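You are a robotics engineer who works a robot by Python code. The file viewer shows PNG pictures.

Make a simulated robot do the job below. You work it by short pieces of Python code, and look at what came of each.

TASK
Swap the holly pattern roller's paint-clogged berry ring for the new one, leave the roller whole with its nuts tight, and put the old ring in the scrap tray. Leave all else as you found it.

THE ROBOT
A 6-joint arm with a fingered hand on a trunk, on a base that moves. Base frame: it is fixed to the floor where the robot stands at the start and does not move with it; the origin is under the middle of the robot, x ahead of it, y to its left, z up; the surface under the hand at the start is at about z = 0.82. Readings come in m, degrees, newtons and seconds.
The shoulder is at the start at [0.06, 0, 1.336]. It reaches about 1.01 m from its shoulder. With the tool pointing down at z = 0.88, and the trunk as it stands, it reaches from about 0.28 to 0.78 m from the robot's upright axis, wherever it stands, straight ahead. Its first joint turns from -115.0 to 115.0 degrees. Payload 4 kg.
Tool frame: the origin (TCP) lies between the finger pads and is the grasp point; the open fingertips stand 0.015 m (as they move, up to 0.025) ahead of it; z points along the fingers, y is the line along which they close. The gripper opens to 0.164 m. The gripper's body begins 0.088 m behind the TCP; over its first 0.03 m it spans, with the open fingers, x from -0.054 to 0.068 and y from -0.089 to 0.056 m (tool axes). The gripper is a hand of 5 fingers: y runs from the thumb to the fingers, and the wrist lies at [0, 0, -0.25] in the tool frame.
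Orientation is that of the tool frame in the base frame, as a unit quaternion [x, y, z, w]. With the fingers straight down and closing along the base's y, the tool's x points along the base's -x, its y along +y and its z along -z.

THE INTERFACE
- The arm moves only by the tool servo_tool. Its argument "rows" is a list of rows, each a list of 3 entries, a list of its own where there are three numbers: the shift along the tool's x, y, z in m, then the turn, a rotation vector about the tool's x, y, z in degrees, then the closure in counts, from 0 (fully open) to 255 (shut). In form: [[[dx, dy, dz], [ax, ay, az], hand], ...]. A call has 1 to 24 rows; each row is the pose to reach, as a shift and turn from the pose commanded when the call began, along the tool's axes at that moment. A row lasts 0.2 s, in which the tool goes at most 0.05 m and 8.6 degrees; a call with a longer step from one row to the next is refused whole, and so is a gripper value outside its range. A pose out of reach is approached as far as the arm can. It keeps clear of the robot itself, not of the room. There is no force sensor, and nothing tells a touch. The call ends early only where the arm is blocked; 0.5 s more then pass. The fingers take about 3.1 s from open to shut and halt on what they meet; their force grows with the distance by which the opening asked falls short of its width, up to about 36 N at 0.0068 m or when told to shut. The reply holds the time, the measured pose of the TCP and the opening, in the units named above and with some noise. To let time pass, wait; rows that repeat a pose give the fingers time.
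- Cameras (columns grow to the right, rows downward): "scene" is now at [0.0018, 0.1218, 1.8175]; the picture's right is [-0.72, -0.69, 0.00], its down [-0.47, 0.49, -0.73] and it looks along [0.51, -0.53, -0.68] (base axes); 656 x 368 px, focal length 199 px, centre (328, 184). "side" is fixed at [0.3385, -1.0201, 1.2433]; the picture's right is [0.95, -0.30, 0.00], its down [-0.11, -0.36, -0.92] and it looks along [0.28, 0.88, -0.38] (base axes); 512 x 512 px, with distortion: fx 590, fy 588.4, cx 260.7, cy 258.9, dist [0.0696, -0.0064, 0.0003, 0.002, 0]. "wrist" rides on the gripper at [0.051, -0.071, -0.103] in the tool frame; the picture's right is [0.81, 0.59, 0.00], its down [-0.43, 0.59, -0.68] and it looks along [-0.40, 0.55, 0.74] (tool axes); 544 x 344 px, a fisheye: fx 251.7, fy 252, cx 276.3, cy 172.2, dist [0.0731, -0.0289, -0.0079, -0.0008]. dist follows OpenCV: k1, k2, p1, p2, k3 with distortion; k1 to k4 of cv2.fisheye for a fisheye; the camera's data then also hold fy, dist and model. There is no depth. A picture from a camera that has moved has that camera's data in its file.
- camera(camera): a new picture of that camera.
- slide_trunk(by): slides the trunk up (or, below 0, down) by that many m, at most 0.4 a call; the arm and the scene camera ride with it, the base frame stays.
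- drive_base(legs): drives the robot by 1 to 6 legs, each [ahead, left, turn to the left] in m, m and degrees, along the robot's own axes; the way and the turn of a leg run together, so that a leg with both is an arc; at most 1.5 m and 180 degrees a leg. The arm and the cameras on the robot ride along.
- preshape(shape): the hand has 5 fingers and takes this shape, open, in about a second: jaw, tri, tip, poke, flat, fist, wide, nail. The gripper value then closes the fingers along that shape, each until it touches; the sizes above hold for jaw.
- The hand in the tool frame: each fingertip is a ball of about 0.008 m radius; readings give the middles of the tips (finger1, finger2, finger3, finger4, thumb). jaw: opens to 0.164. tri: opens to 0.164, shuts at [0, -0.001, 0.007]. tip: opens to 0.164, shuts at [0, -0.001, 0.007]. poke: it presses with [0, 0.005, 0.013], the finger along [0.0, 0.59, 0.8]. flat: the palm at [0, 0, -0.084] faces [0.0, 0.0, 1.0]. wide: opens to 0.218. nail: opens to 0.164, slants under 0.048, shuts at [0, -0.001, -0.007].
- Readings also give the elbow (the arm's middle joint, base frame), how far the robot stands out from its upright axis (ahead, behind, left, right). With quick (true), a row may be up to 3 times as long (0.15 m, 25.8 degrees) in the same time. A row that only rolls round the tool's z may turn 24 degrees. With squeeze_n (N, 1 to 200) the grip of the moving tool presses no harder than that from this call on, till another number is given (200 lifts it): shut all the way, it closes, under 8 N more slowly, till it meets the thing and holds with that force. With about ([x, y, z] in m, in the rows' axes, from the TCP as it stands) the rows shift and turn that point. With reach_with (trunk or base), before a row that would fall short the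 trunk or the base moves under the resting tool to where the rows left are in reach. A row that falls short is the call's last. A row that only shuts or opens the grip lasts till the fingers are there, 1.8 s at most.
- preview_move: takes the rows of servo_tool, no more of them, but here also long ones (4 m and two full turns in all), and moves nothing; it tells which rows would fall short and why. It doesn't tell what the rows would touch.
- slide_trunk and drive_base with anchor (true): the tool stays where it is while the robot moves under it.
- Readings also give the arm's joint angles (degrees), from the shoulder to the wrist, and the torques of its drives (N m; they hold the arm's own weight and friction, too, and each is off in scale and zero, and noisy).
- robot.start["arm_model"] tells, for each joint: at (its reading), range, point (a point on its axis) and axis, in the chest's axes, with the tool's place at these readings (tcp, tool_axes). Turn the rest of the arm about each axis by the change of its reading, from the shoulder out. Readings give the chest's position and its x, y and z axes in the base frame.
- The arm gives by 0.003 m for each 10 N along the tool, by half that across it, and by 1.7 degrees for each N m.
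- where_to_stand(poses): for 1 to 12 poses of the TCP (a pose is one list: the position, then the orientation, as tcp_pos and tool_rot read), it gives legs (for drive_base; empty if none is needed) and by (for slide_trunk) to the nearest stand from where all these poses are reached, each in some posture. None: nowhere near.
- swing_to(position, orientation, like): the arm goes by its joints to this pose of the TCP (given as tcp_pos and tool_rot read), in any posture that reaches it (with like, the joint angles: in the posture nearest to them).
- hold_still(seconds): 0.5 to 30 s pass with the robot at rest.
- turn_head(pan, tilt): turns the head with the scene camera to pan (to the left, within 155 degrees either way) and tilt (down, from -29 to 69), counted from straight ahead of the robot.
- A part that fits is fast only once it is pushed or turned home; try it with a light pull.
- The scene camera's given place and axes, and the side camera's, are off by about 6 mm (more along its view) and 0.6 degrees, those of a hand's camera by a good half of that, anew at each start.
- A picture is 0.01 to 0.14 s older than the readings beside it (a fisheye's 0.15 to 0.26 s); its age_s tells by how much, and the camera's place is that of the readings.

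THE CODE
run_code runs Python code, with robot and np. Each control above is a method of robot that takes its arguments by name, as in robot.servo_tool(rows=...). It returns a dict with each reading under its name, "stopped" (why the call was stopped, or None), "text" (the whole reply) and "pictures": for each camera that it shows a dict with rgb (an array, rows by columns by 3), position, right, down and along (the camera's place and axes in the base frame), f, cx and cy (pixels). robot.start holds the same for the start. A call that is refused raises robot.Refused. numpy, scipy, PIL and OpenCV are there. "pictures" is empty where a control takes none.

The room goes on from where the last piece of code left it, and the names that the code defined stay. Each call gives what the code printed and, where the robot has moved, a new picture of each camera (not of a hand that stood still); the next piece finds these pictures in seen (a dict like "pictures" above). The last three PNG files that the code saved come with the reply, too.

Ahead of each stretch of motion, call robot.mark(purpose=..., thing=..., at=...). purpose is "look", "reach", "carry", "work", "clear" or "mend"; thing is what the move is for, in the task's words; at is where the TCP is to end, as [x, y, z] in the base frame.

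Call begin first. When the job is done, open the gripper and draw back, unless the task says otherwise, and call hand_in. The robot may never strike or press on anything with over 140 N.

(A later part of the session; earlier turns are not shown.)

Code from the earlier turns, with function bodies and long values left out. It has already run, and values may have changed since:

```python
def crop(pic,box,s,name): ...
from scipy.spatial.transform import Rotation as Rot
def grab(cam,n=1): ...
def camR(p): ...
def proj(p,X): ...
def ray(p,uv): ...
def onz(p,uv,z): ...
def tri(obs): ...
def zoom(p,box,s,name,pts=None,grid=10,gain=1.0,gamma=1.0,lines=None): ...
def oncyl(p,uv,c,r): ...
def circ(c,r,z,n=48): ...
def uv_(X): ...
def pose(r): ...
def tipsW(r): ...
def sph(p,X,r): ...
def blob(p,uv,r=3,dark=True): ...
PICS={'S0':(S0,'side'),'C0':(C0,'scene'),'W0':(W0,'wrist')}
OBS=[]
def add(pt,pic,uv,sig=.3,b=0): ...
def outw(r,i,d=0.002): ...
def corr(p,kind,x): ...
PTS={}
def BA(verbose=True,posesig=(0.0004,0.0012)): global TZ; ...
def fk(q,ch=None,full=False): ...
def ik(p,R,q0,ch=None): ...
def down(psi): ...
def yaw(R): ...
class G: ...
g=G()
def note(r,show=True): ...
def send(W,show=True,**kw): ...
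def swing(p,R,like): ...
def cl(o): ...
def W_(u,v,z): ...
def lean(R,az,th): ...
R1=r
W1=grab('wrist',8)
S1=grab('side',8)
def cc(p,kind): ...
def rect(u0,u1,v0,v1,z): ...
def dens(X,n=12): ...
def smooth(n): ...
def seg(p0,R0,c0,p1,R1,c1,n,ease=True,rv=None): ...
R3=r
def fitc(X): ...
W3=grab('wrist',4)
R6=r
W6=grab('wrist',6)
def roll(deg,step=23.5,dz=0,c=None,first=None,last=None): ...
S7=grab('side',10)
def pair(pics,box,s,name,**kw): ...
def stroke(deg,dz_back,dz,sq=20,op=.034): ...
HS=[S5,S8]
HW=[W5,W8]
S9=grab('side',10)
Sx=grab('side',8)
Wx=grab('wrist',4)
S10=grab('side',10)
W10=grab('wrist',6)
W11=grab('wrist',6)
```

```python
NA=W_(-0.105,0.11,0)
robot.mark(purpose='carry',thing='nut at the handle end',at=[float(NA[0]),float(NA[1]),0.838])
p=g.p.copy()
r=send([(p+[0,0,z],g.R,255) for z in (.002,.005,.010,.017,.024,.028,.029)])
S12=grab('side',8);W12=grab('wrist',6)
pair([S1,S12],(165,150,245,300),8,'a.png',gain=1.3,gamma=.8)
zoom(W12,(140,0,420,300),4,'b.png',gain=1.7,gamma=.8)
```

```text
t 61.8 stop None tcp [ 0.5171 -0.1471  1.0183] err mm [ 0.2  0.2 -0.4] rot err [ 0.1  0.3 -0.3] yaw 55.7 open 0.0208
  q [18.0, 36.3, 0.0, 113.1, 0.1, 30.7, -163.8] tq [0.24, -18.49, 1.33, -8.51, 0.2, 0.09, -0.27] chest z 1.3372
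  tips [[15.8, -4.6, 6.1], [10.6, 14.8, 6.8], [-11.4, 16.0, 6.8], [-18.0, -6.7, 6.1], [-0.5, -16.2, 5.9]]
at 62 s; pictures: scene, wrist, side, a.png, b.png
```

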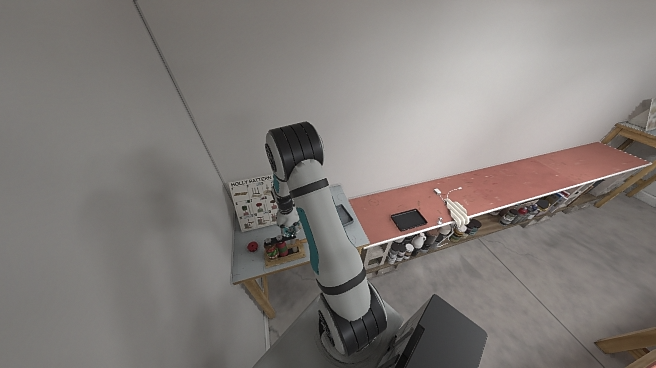

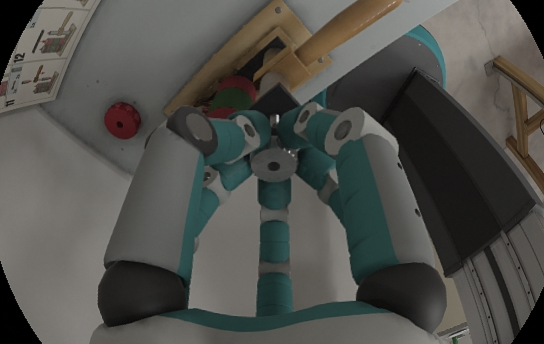

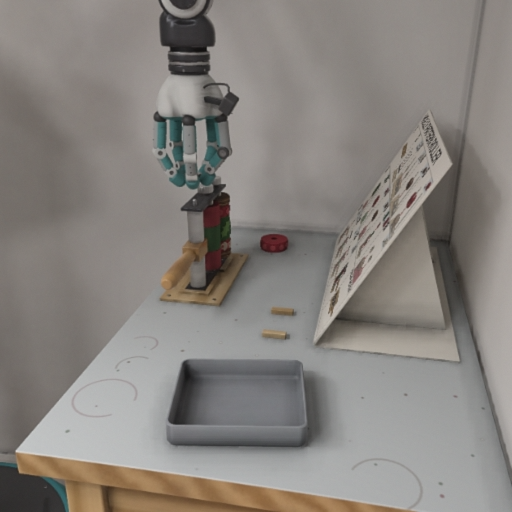

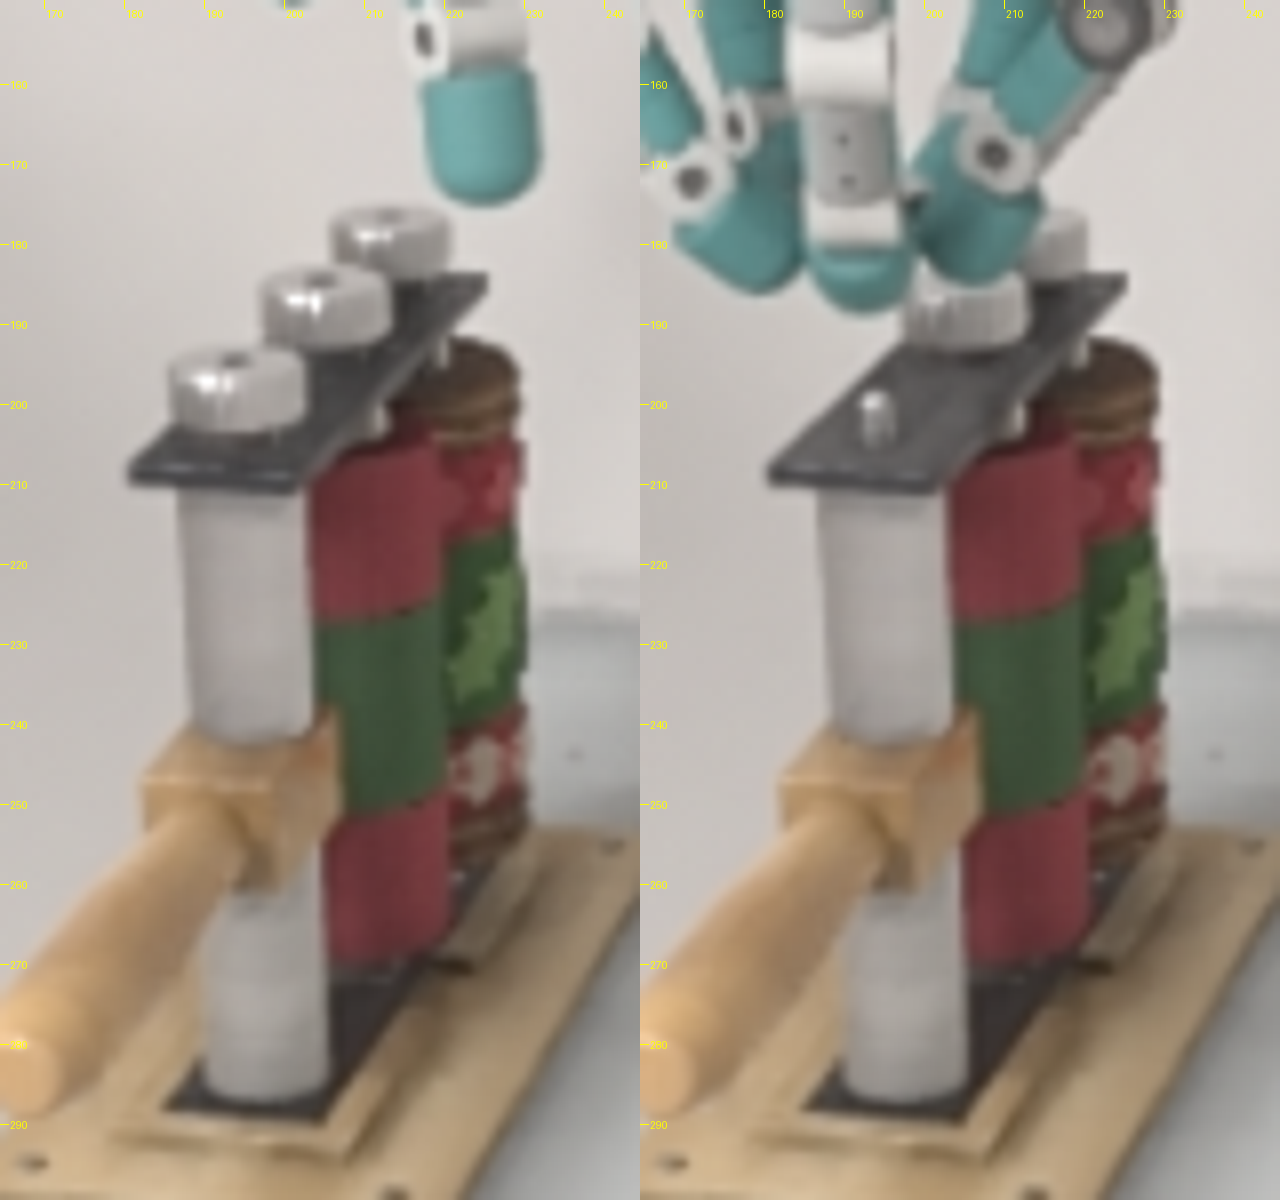

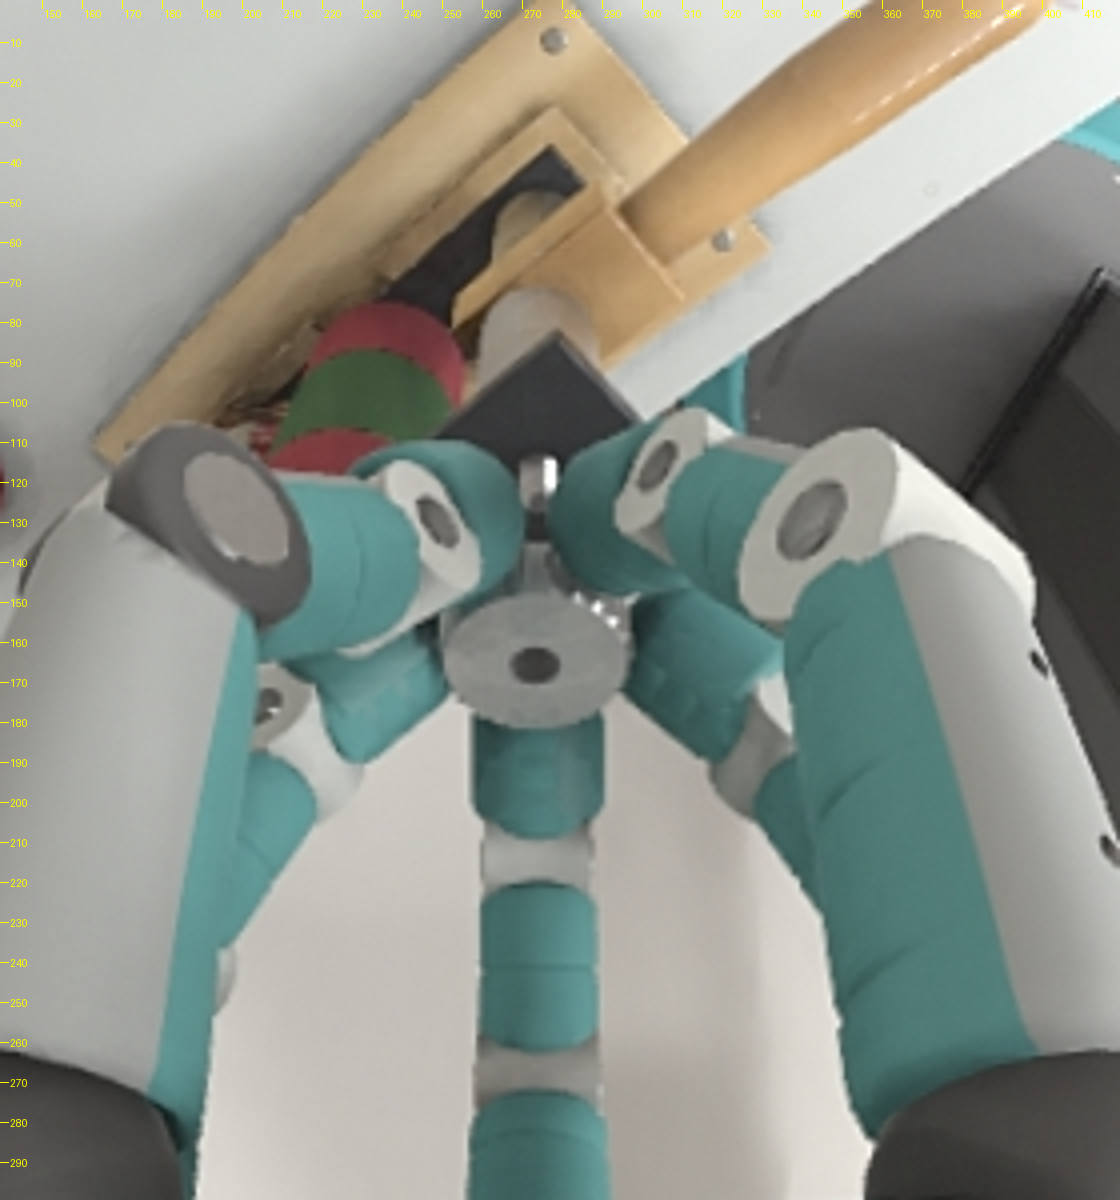

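```python
PICS['W6']=(W6,'wrist');PICS['W12']=(W12,'wrist');PICS['W11']=(W11,'wrist')
def autoadd(k,names,b=3,sig=.4,tol=2.2):
    p,kd=PICS[k];c=cc(p,kd)
    for n in names:
        uv=proj(c,PTS[n])[0]
        try: u2=blob(p,uv,b)
        except Exception: continue
        if np.hypot(*(np.array(u2)-uv))<tol: OBS.append((n,k,np.array(u2),sig))
        else: print('skip',k,n,uv,u2)
autoadd('W3',['t_s1','t_s2','t_s3','t_s4','t_s6','t_s7','t_s8','ring'],b=3);add('scrNR','W3',(307.5,24),.4);add('scrFR','W3',(136.8,60.7),.5);add('nutC','W3',(109,182.5),.6,5)
add('scrNR','W12',(277.8,9.3),.5);add('scrNL','W12',(320,59.3),.5)
CS=BA(False)
for n in('nutA','nutB','nutC','ring'):print(n,PTS[n])
A=PTS['nutA'][:2].copy();B=PTS['nutB'][:2].copy();C=PTS['nutC'][:2].copy()
U=(C-A)/np.linalg.norm(C-A);V=np.array([U[1],-U[0]])
cs=cc(S12,'side')
print('stud top',oncyl(cs,(194,198.7),A,1e-4)[0],'stud base',oncyl(cs,(194.2,204.5),A,1e-4)[0])
print('tip low',oncyl(cs,(192,188.3),A,0.024)[0],g.r['tcp_pos'])
print('palm',oncyl(cc(S1,'side'),(184,96.5),np.array([.5186,-.1457]),0.0)[0])
for n,uv in [('border top',(224,199)),('border/berry',(224,205.5)),('berry/leaf',(224,217)),('leaf/berry',(224,239.5)),('berry/border',(224,251.5)),('border bot',(224,257.5))]:
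    print(n,oncyl(cs,uv,C,0.025)[0])
for px in [(180.5,207.8),(201,208.7),(225.3,183.6),(180.5,210),(201,211)]:print(px,uv_(onz(cs,px,.968)))
for n in ('d1','d2','ring','scrNL','scrNR','scrFL','scrFR'):print(n,uv_(PTS[n]))
```

```text
big t_s4 S0 [0.2432 0.7562]
cost 24.806039458677297 218 TZ 0.8185615033494794 0.000893516405074237
side [ 9.2312  0.1456 -3.5185] [ 0.0578 -0.2504  0.0029] sd [2.1 1.5 2.6]
scene [-0.5789 -5.1734 -3.8834] [-0.1379  0.1663 -0.0262] sd [4.7 5.1 6.5]
wrist [-0.5604 -0.5282 -0.7535] [ 0.0931 -0.0936  0.0569] sd [1.  0.7 1. ]
nutA [ 0.5171 -0.1461  0.9841]
nutB [ 0.5462 -0.0929  0.9839]
nutC [ 0.5714 -0.0471  0.9844]
ring [0.6995 0.0008 0.8389]
stud top [ 0.5167 -0.146   0.9774] stud base [ 0.5166 -0.146   0.9679]
tip low [ 0.5099 -0.169   1.0009] [0.5171, -0.1471, 1.0183]
palm [ 0.5092 -0.144   1.1322]
border top [ 0.5842 -0.0686  0.9487]
border/berry [ 0.5839 -0.0688  0.937 ]
berry/leaf [ 0.5833 -0.0691  0.9161]
leaf/berry [ 0.5822 -0.0697  0.8742]
berry/border [ 0.5816 -0.07    0.8514]
border bot [ 0.5813 -0.0701  0.8398]
(180.5, 207.8) [-0.134 -0.016]
(201, 208.7) [-0.132   0.0162]
(225.3, 183.6) [0.017  0.0167]
(180.5, 210) [-0.1446 -0.0125]
(201, 211) [-0.1431  0.0195]
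d1 [-0.1661  0.1507]
d2 [-0.2386  0.1502]
ring [0.1037 0.0892]
scrNL [-0.1514 -0.0379]
scrNR [-0.1518  0.038 ]
scrFL [ 0.0416 -0.0355]
scrFR [0.039  0.0387]
at 62 s; pictures: none, as the robot has not moved
```

```python
def bez(P,t):
    P=[np.array(p,float) for p in P]
    while len(P)>1: P=[P[i]*(1-t)+P[i+1]*t for i in range(len(P)-1)]
    return P[0]
def path(ctrl,R1=None,dyaw=None,c1=None,vmax=.04,wmax=8.2,rs=(0,1),cs=(0,1),nmin=3,acc=.012,end=.002,start=None):
    "Bezier from the commanded pose; rotation and closure blend in over the given shares of the way"
    p0,R0,c0=(g.p,g.R,g.c) if start is None else start
    P=[p0]+list(ctrl);ts=np.linspace(0,1,300);X=np.array([bez(P,t) for t in ts])
    s=np.r_[0,np.cumsum(np.linalg.norm(np.diff(X,axis=0),axis=1))];L=max(s[-1],1e-9);fr=s/L
    rv=np.array([0,0,np.radians(dyaw)]) if dyaw is not None else (np.zeros(3) if R1 is None else (R1*R0.inv()).as_rotvec())
    ang=np.degrees(np.linalg.norm(rv));c1=c0 if c1 is None else c1
    a=np.clip((fr-rs[0])/(rs[1]-rs[0]),0,1);b=np.clip((fr-cs[0])/(cs[1]-cs[0]),0,1)
    sm=(s[1:]+s[:-1])/2;v=np.minimum(vmax,np.minimum(np.sqrt(2*acc*sm)+1e-4,np.sqrt(2*acc*.6*(L-sm))+1e-4))
    dt=np.maximum(np.maximum(np.diff(s)/v,np.diff(a)*ang/wmax),np.diff(b)*abs(c1-c0)/16.)
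    T=np.r_[0,np.cumsum(dt)];n=max(nmin,int(np.ceil(T[-1])));out=[]
    for k in range(1,n+1):
        t=T[-1]*k/n;f=lambda y:np.interp(t,T,y)
        out.append((np.array([f(X[:,j]) for j in range(3)]),Rot.from_rotvec(rv*f(a))*R0,c0+(c1-c0)*f(b)))
    return out
def chk(W,q=None):
    q=np.array(g.r['joint angles'] if q is None else q,float);ch=np.array(g.r['chest position']);Q=[]
    for p,R,c in W: q,e=ik(p,R,q,ch);Q.append(q)
    Q=np.array(Q);print('rows',len(W),'q min',np.round(Q.min(0)),'max',np.round(Q.max(0)),'end',np.round(Q[-1]));return Q
ZN=0.8362
PARK={'A':W_(-.335,-.008,ZN),'B':W_(-.385,-.008,ZN),'C':W_(-.435,-.008,ZN)}
robot.mark(purpose='carry',thing='nut at the handle end',at=list(map(float,PARK['A'])))
P_=PARK['A']
w=path([W_(-.25,0,1.04),P_+[0,0,.2],P_+[0,0,.1],P_],dyaw=-100,rs=(0,.85))
print([np.round(np.r_[uv_(x[0]),x[0][2]],3).tolist() for x in w]);chk(w)
r=send(w)
S13=grab('side',8);W13=grab('wrist',6)
zoom(S13,(80,230,230,380),8,'a.png',gain=1.2)
zoom(W13,(140,0,420,300),4,'b.png',gain=1.5,gamma=.8)
```

```text
[[-0.122, 0.0, 1.02], [-0.142, 0.0, 1.023], [-0.166, -0.0, 1.026], [-0.191, -0.001, 1.027], [-0.216, -0.002, 1.028], [-0.241, -0.002, 1.025], [-0.265, -0.004, 1.02], [-0.288, -0.005, 1.009], [-0.306, -0.006, 0.992], [-0.319, -0.007, 0.971], [-0.327, -0.007, 0.947], [-0.331, -0.008, 0.922], [-0.334, -0.008, 0.898], [-0.335, -0.008, 0.872], [-0.335, -0.008, 0.853], [-0.335, -0.008, 0.841], [-0.335, -0.008, 0.836]]
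rows 17 q min [  19.   35.    0.  101.   -0.   16. -162.] max [ 45.  63.   0. 115.   0.  31. -91.] end [ 45.  63.   0. 101.  -0.  16. -91.]
t 66.1 stop None tcp [ 0.4044 -0.3374  0.8367] err mm [ 1.1 -0.4  0.5] rot err [0.1 0.2 0.1] yaw -43.9 open 0.0213
  q [44.4, 62.5, 0.0, 101.4, -0.5, 16.2, -90.0] tq [0.29, -22.22, 1.95, -5.59, 0.21, 0.04, -0.34] chest z 1.3349
  tips [[15.8, -4.6, 6.1], [11.9, 15.7, 6.3], [-11.4, 16.0, 6.8], [-18.0, -6.0, 7.5], [-0.5, -16.2, 5.9]]
at 66 s; pictures: scene, wrist, side, a.png, b.png
```

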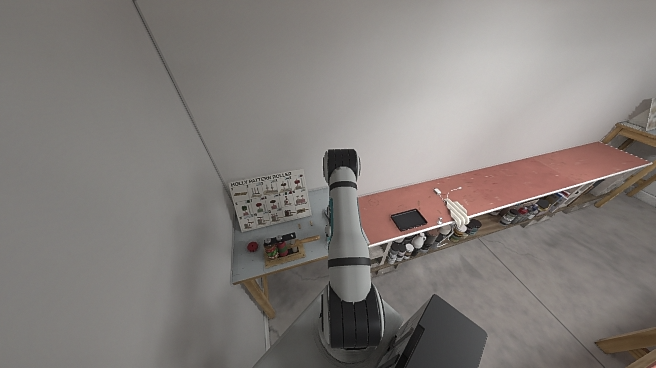

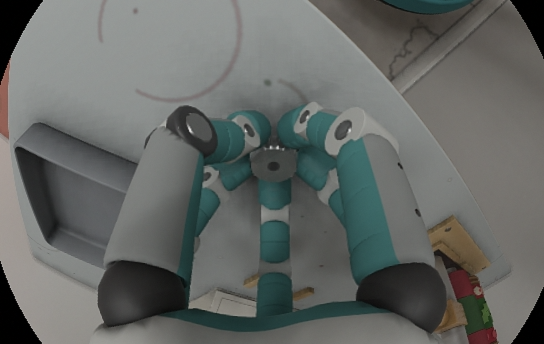

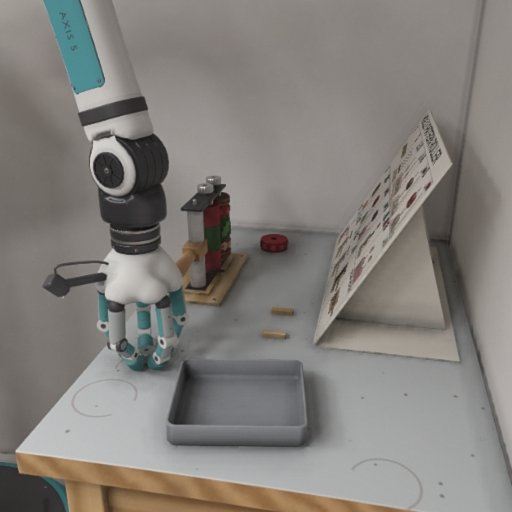

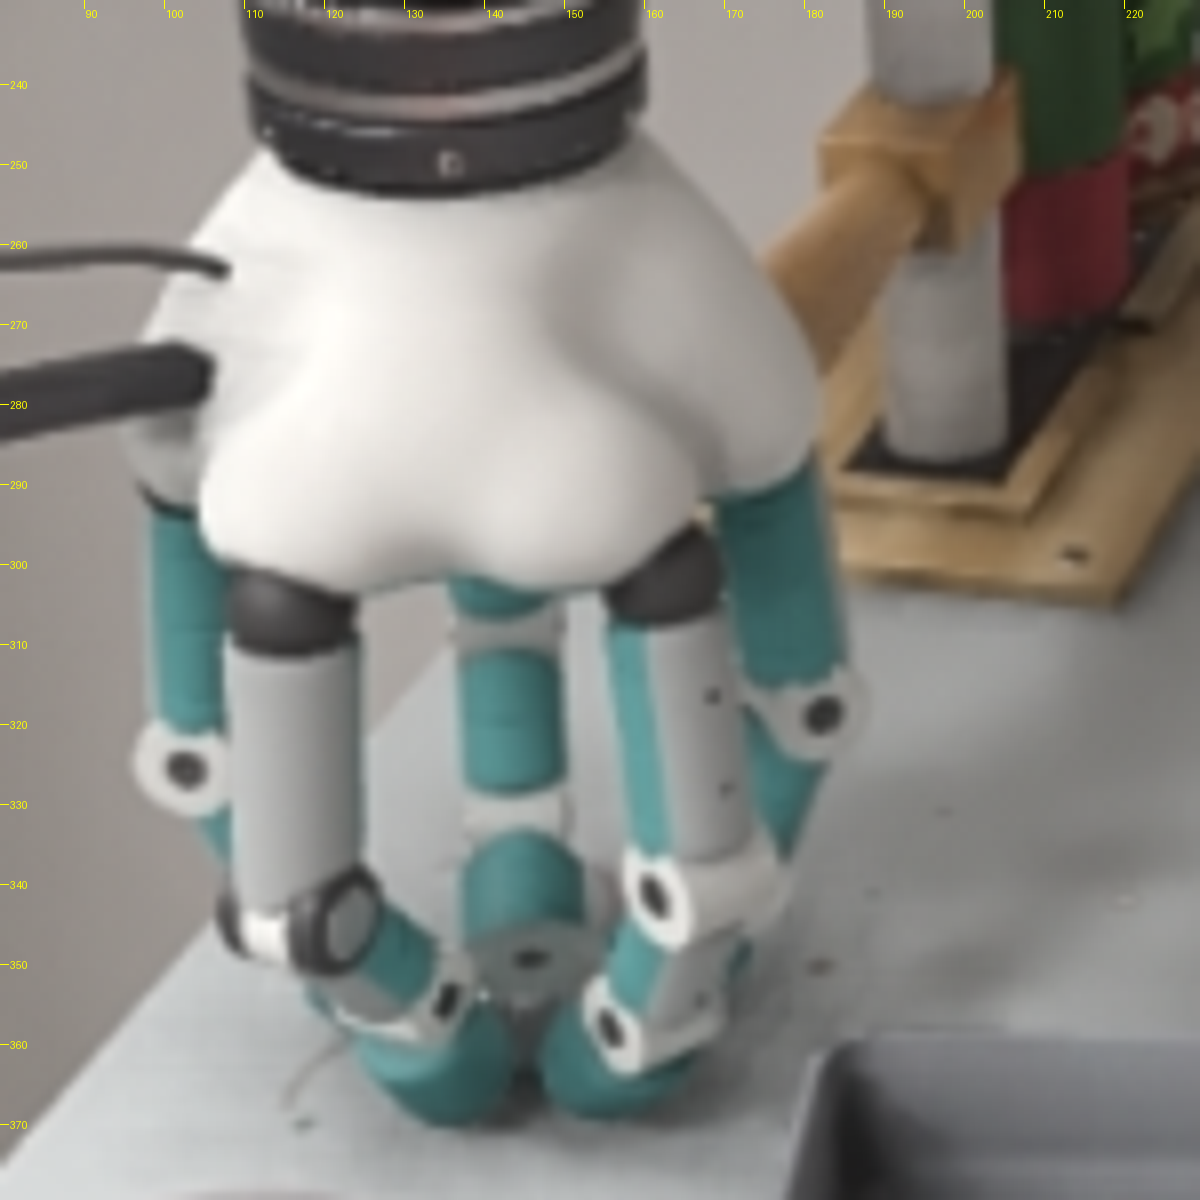

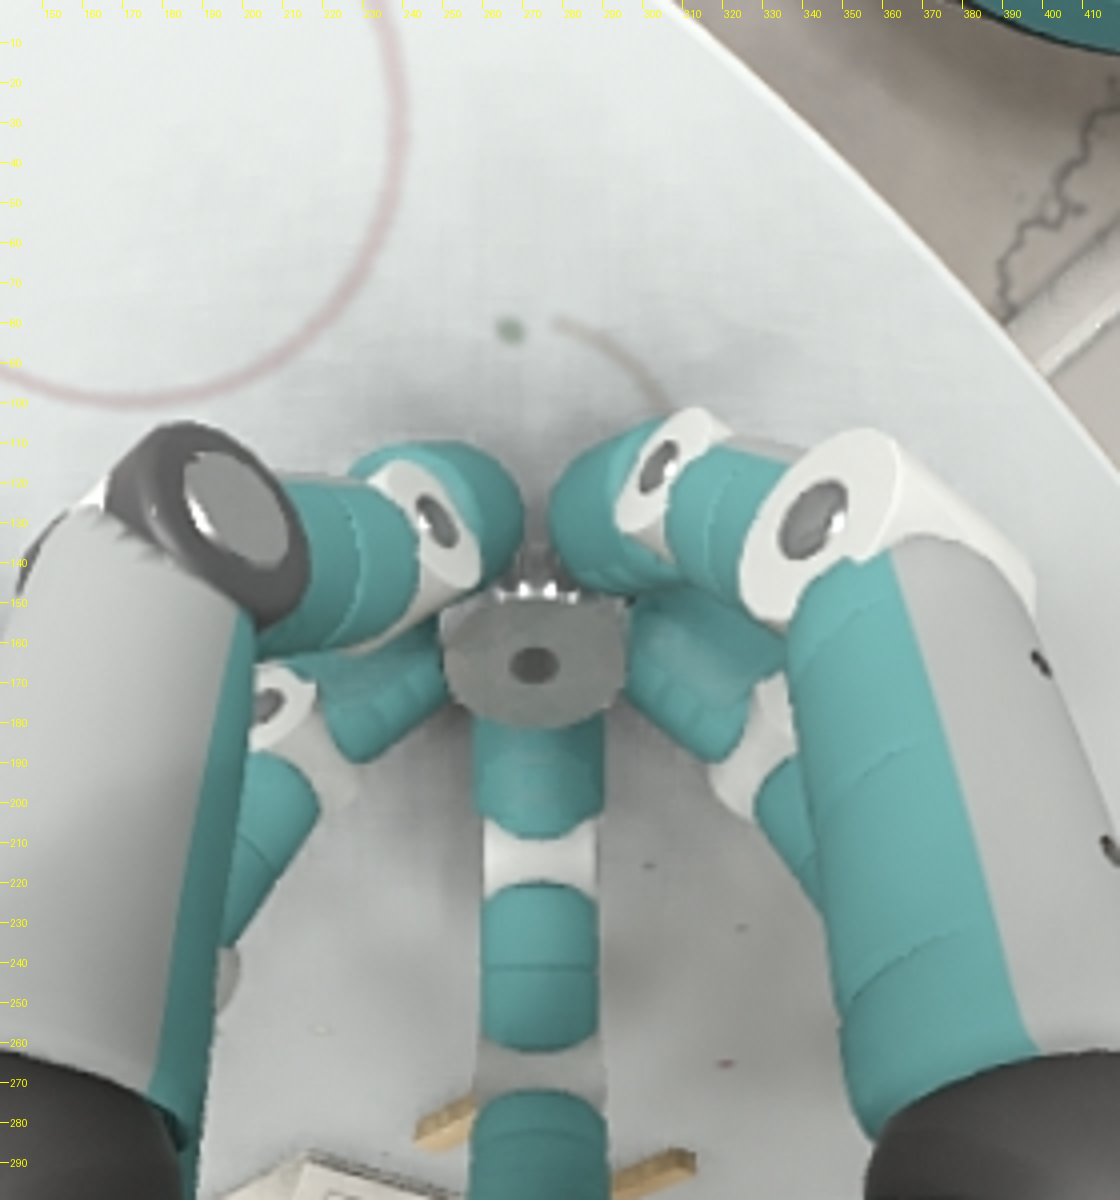

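```python
X,res=tri([(cc(S13,'side'),blob(S13,(145.7,349.3),3)),(cc(W13,'wrist'),blob(W13,(273,165.7),7))]);print(X,res,g.R.inv().apply(X-np.array(g.r['tcp_pos'])))
PICS['W13']=(W13,'wrist');add('t_s4','W13',(266.8,82),.6,5);add('t_s7','W13',(135,11),.6,4)
if X[2]<0.838:
    robot.mark(purpose='clear',thing='nut at the handle end',at=list(map(float,g.p+[0,0,.03])))
    r=send([(g.p,g.R,cl(.036))],show=False)
    W14=grab('wrist',4);S14=grab('side',4)
    robot.mark(purpose='reach',thing='middle nut',at=[float(B[0]),float(B[1]),0.987])
    pB=np.r_[B+[0,-.0005],1.012]
    w=path([g.p+[0,0,.12],g.p+[0,0,.26],W_(-.15,0,1.07),pB+[0,0,.05],pB],dyaw=-210,rs=(.02,.98),wmax=8.5,c1=cl(.035));chk(w)
    print([np.round(np.r_[uv_(x[0]),x[0][2]],3).tolist() for x in w])
    r=send(w)
    W15=grab('wrist',6);S15=grab('side',6)
    zoom(S15,(100,150,260,380),5,'a.png',gain=1.2)
    zoom(W15,(140,0,420,260),4,'b.png',gain=1.5,gamma=.8,pts=proj(cc(W15,'wrist'),list(PTS.values())))
```

```text
[ 0.4068 -0.3397  0.8364] [array([ 0., -0.]), array([-0., -0.])] [-0.0033 -0.      0.0003]
rows 28 q min [ 11.  30.   0. 102.  -0.  16. -90.] max [ 44.  61.   0. 116.   0.  34. 153.] end [ 11.  39.   0. 110.   0.  31. 153.]
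[[-0.335, -0.008, 0.844], [-0.335, -0.008, 0.861], [-0.334, -0.008, 0.878], [-0.333, -0.008, 0.896], [-0.332, -0.008, 0.913], [-0.329, -0.008, 0.93], [-0.325, -0.008, 0.947], [-0.32, -0.007, 0.963], [-0.313, -0.007, 0.979], [-0.304, -0.007, 0.994], [-0.294, -0.006, 1.007], [-0.282, -0.006, 1.02], [-0.268, -0.005, 1.03], [-0.253, -0.005, 1.039], [-0.237, -0.004, 1.046], [-0.221, -0.004, 1.051], [-0.204, -0.003, 1.055], [-0.187, -0.003, 1.057], [-0.17, -0.002, 1.059], [-0.153, -0.002, 1.059], [-0.135, -0.001, 1.058], [-0.118, -0.001, 1.056], [-0.101, -0.001, 1.052], [-0.085, -0.0, 1.047], [-0.069, 0.0, 1.039], [-0.057, 0.0, 1.027], [-0.053, 0.0, 1.017], [-0.053, 0.0, 1.012]]
t 74.8 stop None tcp [ 0.5472 -0.0926  1.0123] err mm [1.  0.8 0.3] rot err [-0.2 -0.1 -0.3] yaw 105.7 open 0.0348
  q [10.9, 38.4, 0.0, 110.3, -0.1, 31.0, 153.4] tq [0.57, -19.51, 1.86, -8.89, 0.27, 0.03, -0.35] chest z 1.335
  tips [[23.3, -7.7, 6.9], [14.3, 20.5, 7.1], [-15.3, 21.5, 7.2], [-24.4, -7.6, 7.5], [-0.3, -27.4, 7.2]]
at 75 s; pictures: scene, wrist, side, a.png, b.png
```

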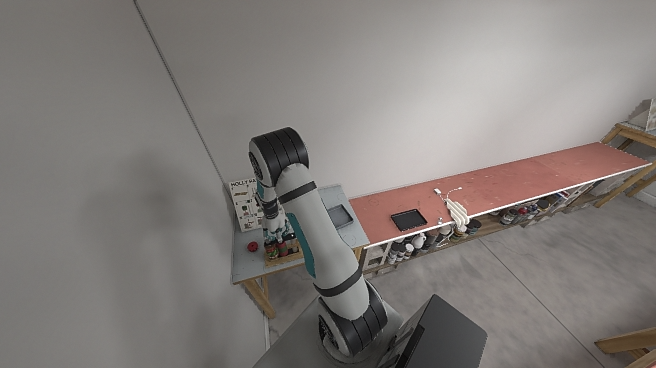

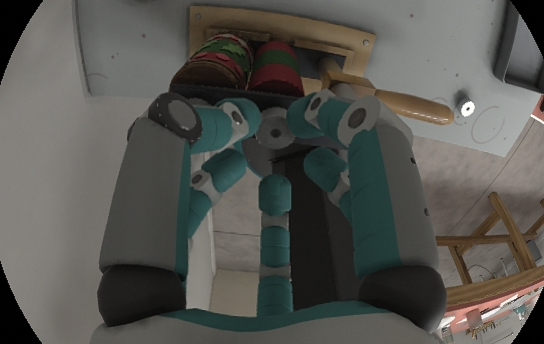

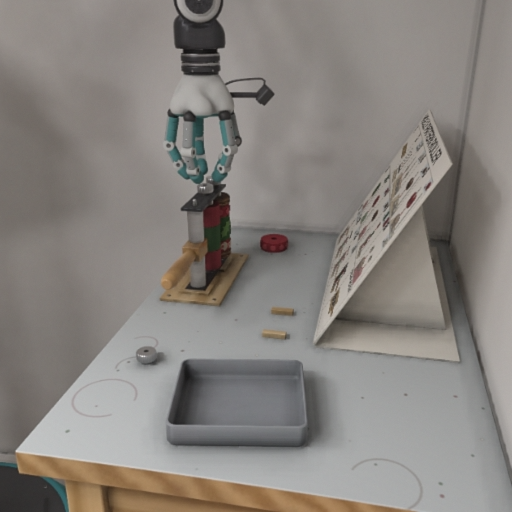

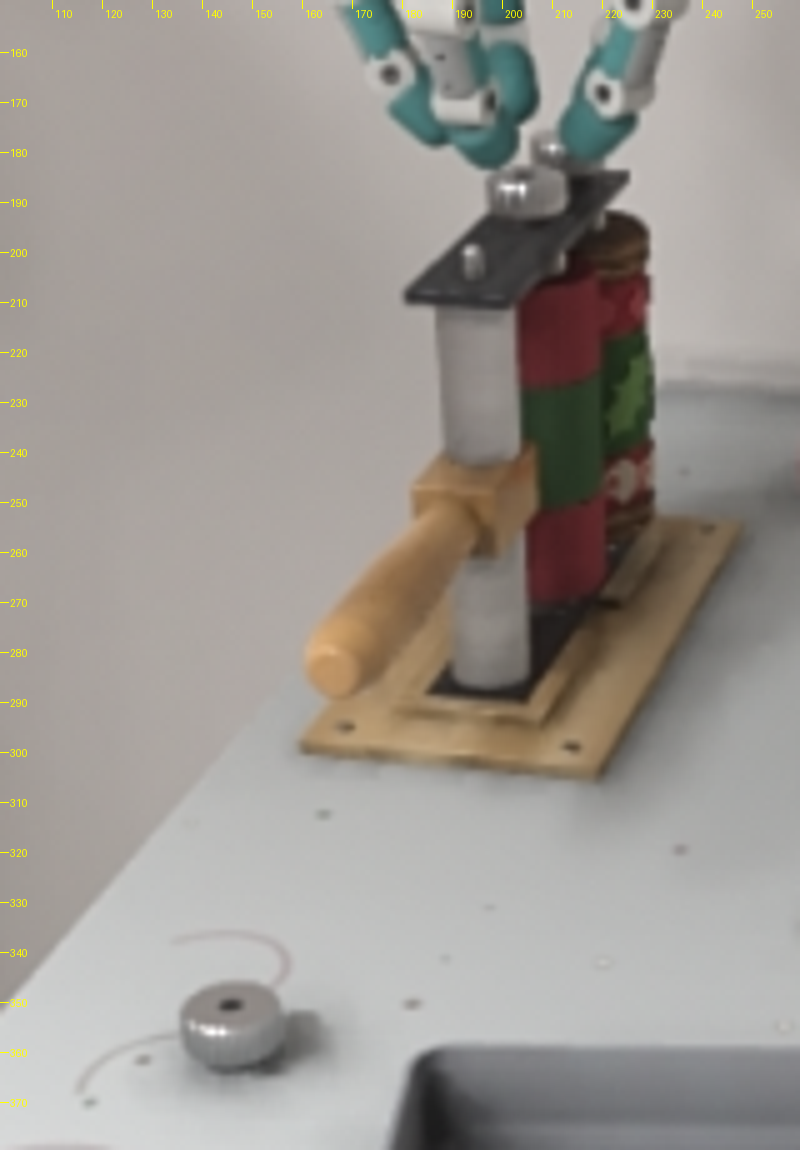

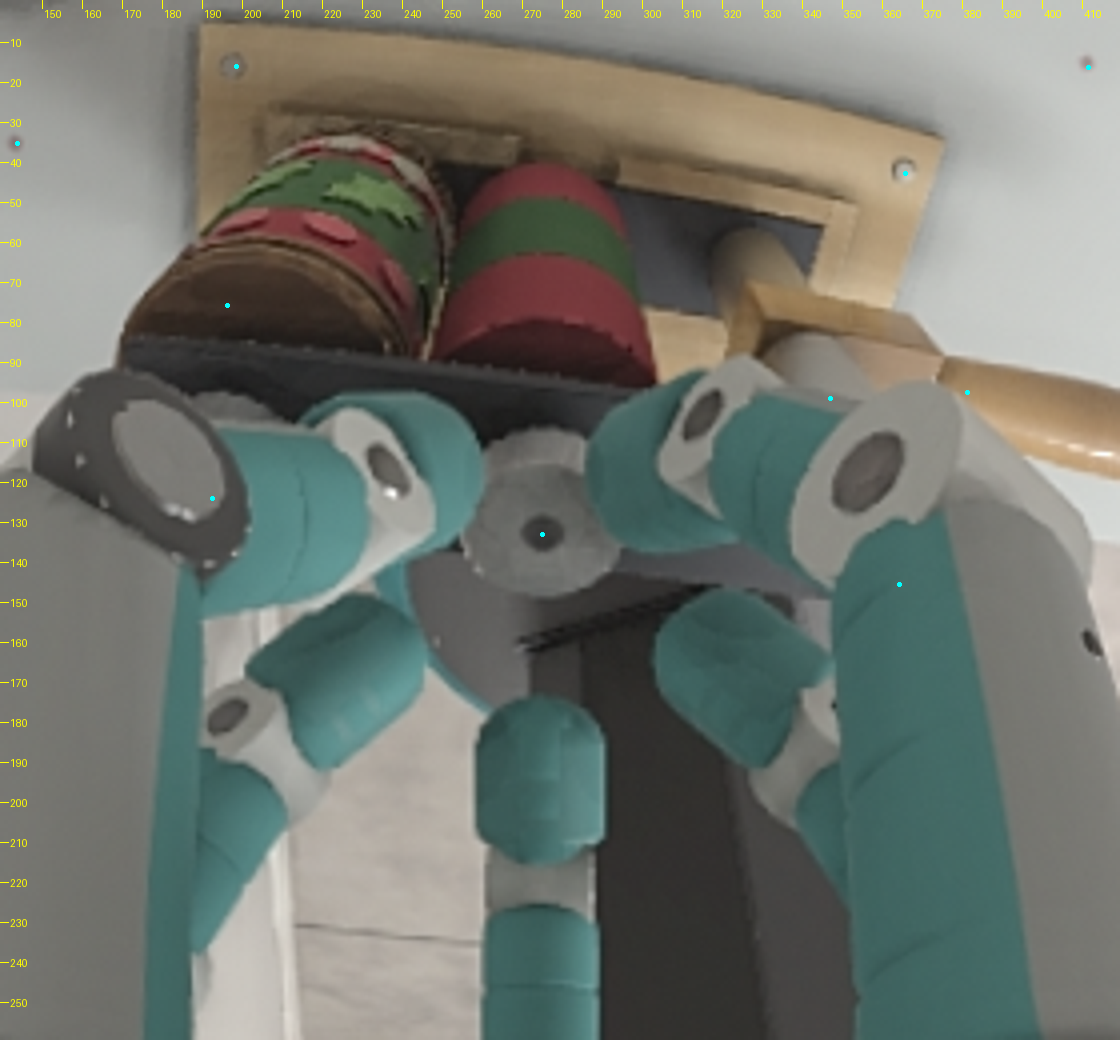

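```python
for nm,Wp,rr in (('W1',W1,R1),('W3',W3,R3),('W6',W6,R6),('W15',W15,g.r)):
    p,R=pose(rr);print(nm,R.inv().apply(Wp['position']-p)*1000)
pb=np.r_[B+[-.0004,-.0010],0.9862]
r=send(path([pb],vmax=.012)+[(pb,g.R,255)],squeeze_n=30)
Wb0=grab('wrist',3);print(blob(Wb0,(273,163),8))
robot.mark(purpose='work',thing='middle nut',at=list(map(float,g.p)))
r=send(roll(56,first=10,dz=.0001))
r=send(roll(260,dz=.0007,last=3),squeeze_n=8)
Wb1=grab('wrist',3);Sb1=grab('side',6)
pair([Wb0,Wb1],(215,80,335,200),6,'b.png',gain=1.7,gamma=.8)
pair([S15,Sb1],(165,160,245,300),7,'a.png',gain=1.3,gamma=.8)
```

```text
W1 [  53.1477  -69.944  -103.1496]
W3 [  52.0808  -70.916  -102.9258]
W6 [  53.2     -70.4294 -101.8446]
W15 [  52.4366  -69.4124 -103.4135]
t 77.8 stop None tcp [ 0.5474 -0.0936  0.9848] err mm [ 1.6  0.3 -1.4] rot err [-0.2 -0.  -0.3] yaw 105.7 open 0.0209
  q [11.0, 42.0, 0.0, 109.3, -0.1, 28.6, 153.3] tq [1.45, -23.3, 1.41, -9.64, 0.21, -0.21, -0.38] chest z 1.3368
  tips [[15.5, -6.1, 5.9], [10.0, 15.1, 6.0], [-10.2, 14.9, 6.5], [-15.3, -6.0, 6.3], [-0.3, -16.3, 5.1]]
(np.float64(274.95623221123424), np.float64(162.52291301102989))
t 78.9 stop None tcp [ 0.5465 -0.0938  0.9855] err mm [ 0.7  0.1 -0.8] rot err [-0.1  0.2  0.1] yaw 162.1 open 0.0206
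  q [10.9, 41.9, 0.0, 109.3, -0.1, 28.8, 97.1] tq [1.39, -23.07, 1.56, -9.14, 0.17, -0.09, -0.33] chest z 1.3369
  tips [[16.2, -5.0, 6.1], [10.0, 15.1, 6.0], [-10.0, 15.0, 6.8], [-15.3, -6.0, 6.3], [-0.3, -16.3, 5.1]]
t 82.0 stop None tcp [ 0.5462 -0.0937  0.987 ] err mm [0.4 0.2 0. ] rot err [ 0.2  0.3 -0.2] yaw 61.8 open 0.0194
  q [11.0, 41.8, 0.0, 109.3, 0.2, 29.1, -163.0] tq [0.51, -19.84, 1.54, -8.22, 0.21, 0.35, -0.27] chest z 1.3369
  tips [[17.0, -4.9, 7.7], [11.1, 15.3, 8.4], [-11.3, 15.5, 6.5], [-16.2, -4.9, 6.9], [-0.3, -16.5, 5.7]]
at 82 s; pictures: scene, wrist, side, b.png, a.png
```

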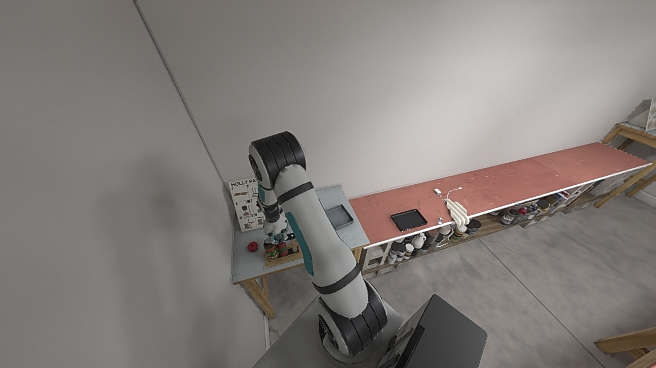

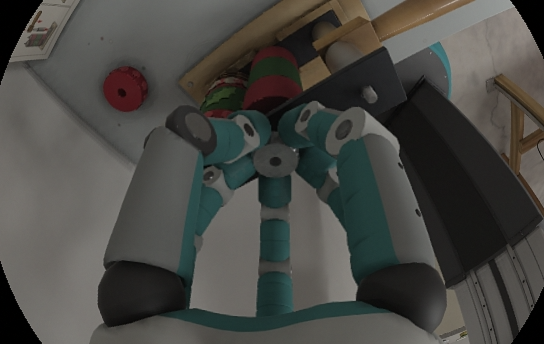

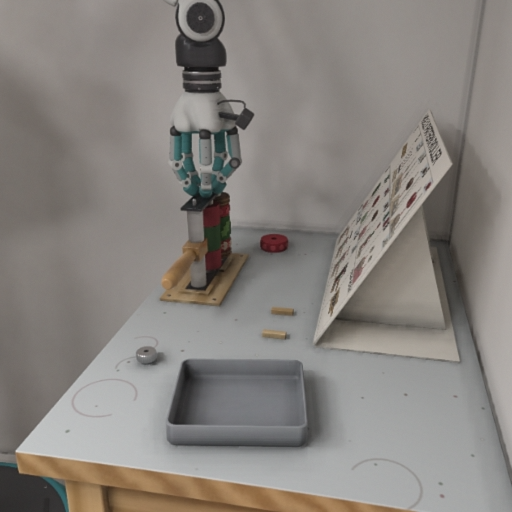

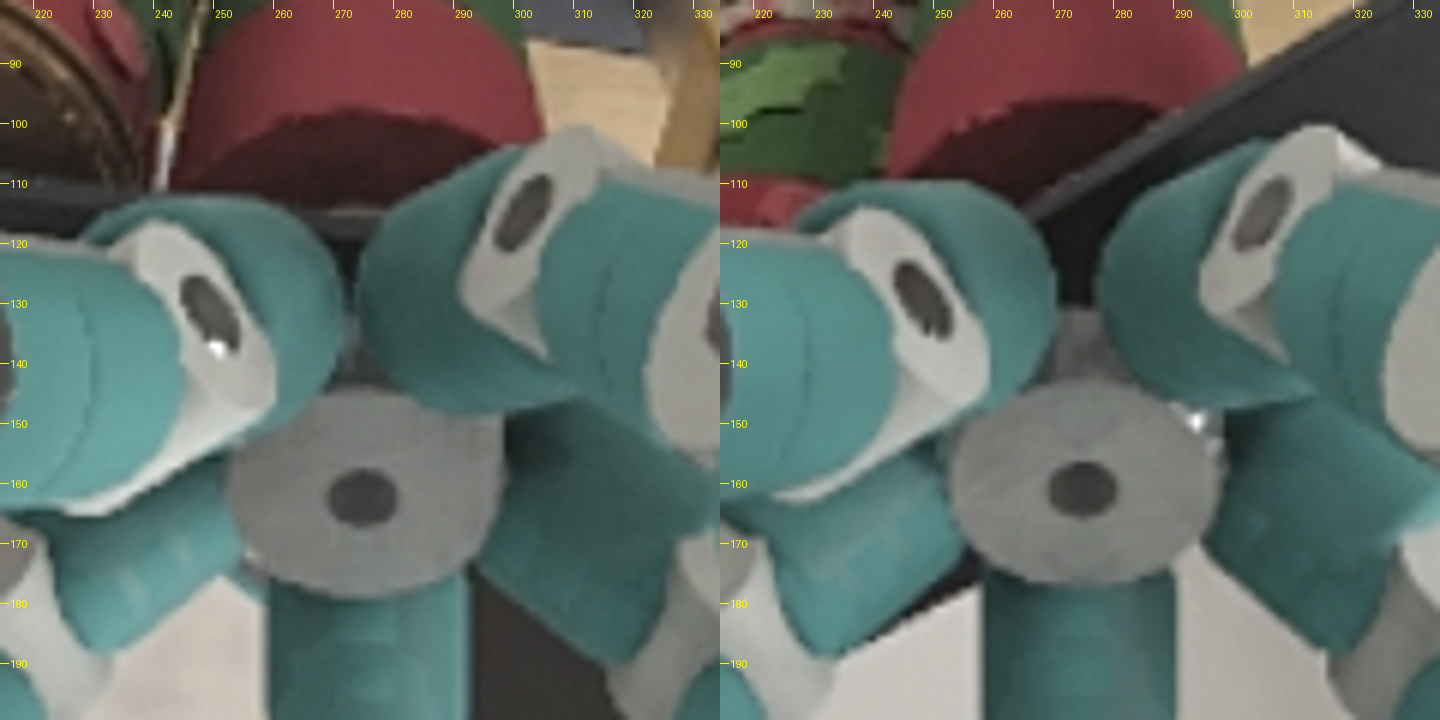

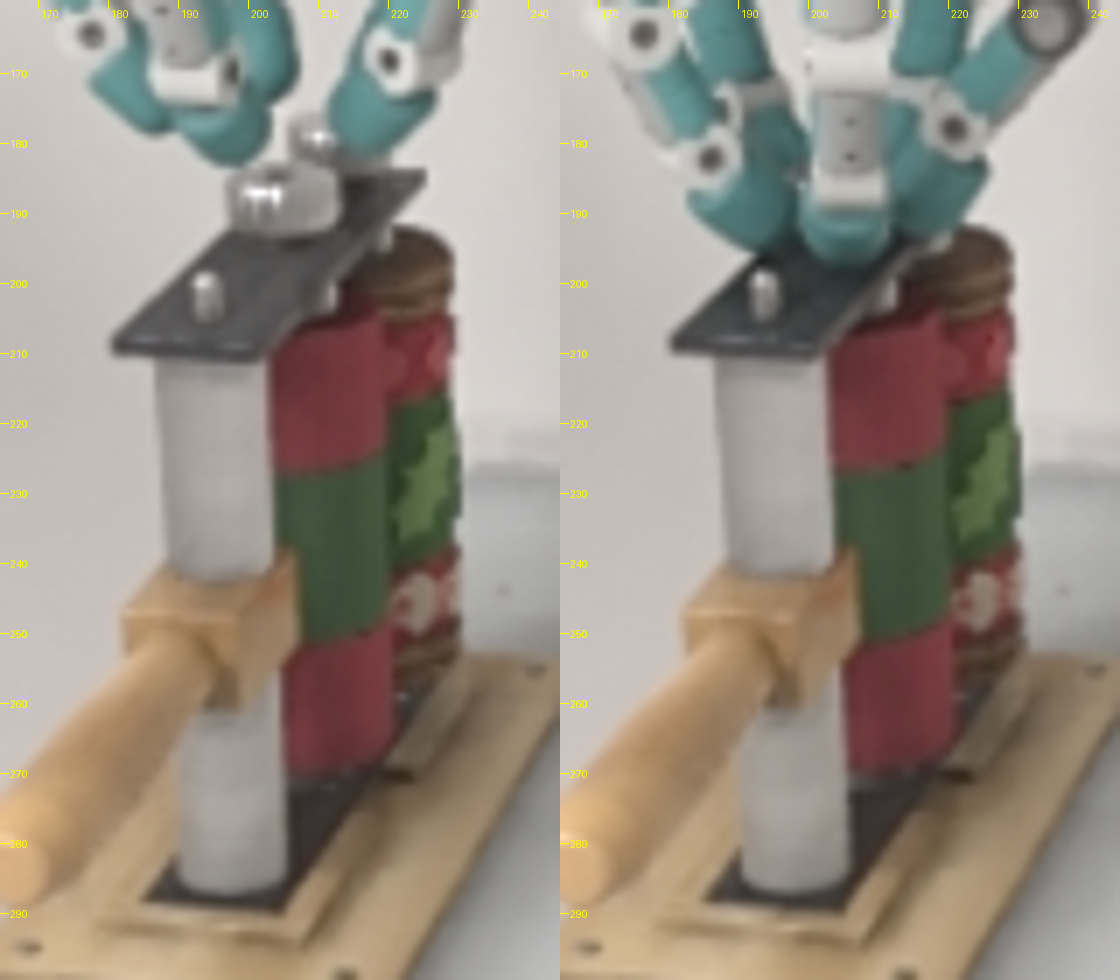

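```python
NOM=np.array([-18,54,126,198,270.])
def skew(r):
    t=np.array(r['fingertips']);return np.round((np.degrees(np.arctan2(t[:,1],t[:,0]))-NOM+180)%360-180,0)
def stroke(deg,z0,z1,sq=8,op=.034,show=True):
    w=[(g.p,g.R,cl(op))]+roll(-deg,dz=z0-g.p[2],c=cl(op))
    send(w,show=False)
    r=send([(g.p,g.R,255)]+roll(deg,dz=z1-z0,c=255,last=3),squeeze_n=sq,show=show)
    print('skew',skew(r));return r
HB=[Wb1]
for z0,z1 in ((.9857,.9866),(.9861,.9870)):
    r=stroke(328,z0,z1);HB.append(grab('wrist',3))
    if np.abs(skew(r)).max()>14: break
Sb2=grab('side',6)
pair(HB,(240,80,310,200),7,'b.png',gain=1.7,gamma=.8)
pair([S15,Sb2],(165,160,245,300),7,'a.png',gain=1.3,gamma=.8)
```

```text
t 91.2 stop None tcp [ 0.5464 -0.094   0.986 ] err mm [ 0.6 -0.1 -0.6] rot err [-0.1  0.2 -0.1] yaw 61.9 open 0.0192
  q [10.9, 41.9, 0.0, 109.2, -0.3, 28.9, -162.5] tq [1.12, -21.32, 1.7, -9.16, 0.16, -0.15, -0.27] chest z 1.3369
  tips [[15.4, -5.4, 6.2], [10.1, 13.1, 7.9], [-10.1, 13.7, 6.5], [-15.7, -4.7, 6.2], [-0.5, -17.4, 5.9]]
skew [-1. -2.  0. -1. -2.]
t 100.0 stop None tcp [ 0.5464 -0.0928  0.987 ] err mm [0.6 1.1 0. ] rot err [-0.2  0.1 -0.2] yaw 61.8 open 0.0198
  q [10.9, 41.8, 0.0, 109.2, -0.5, 29.0, -162.4] tq [1.17, -19.91, 1.49, -8.3, 0.05, -0.21, -0.34] chest z 1.3369
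  tips [[17.2, -6.4, 6.2], [11.0, 15.0, 6.9], [-11.1, 15.3, 7.4], [-16.1, -4.8, 6.5], [-0.3, -18.3, 7.5]]
skew [-2. -0. -0. -1. -1.]
at 100 s; pictures: scene, wrist, side, b.png, a.png
```

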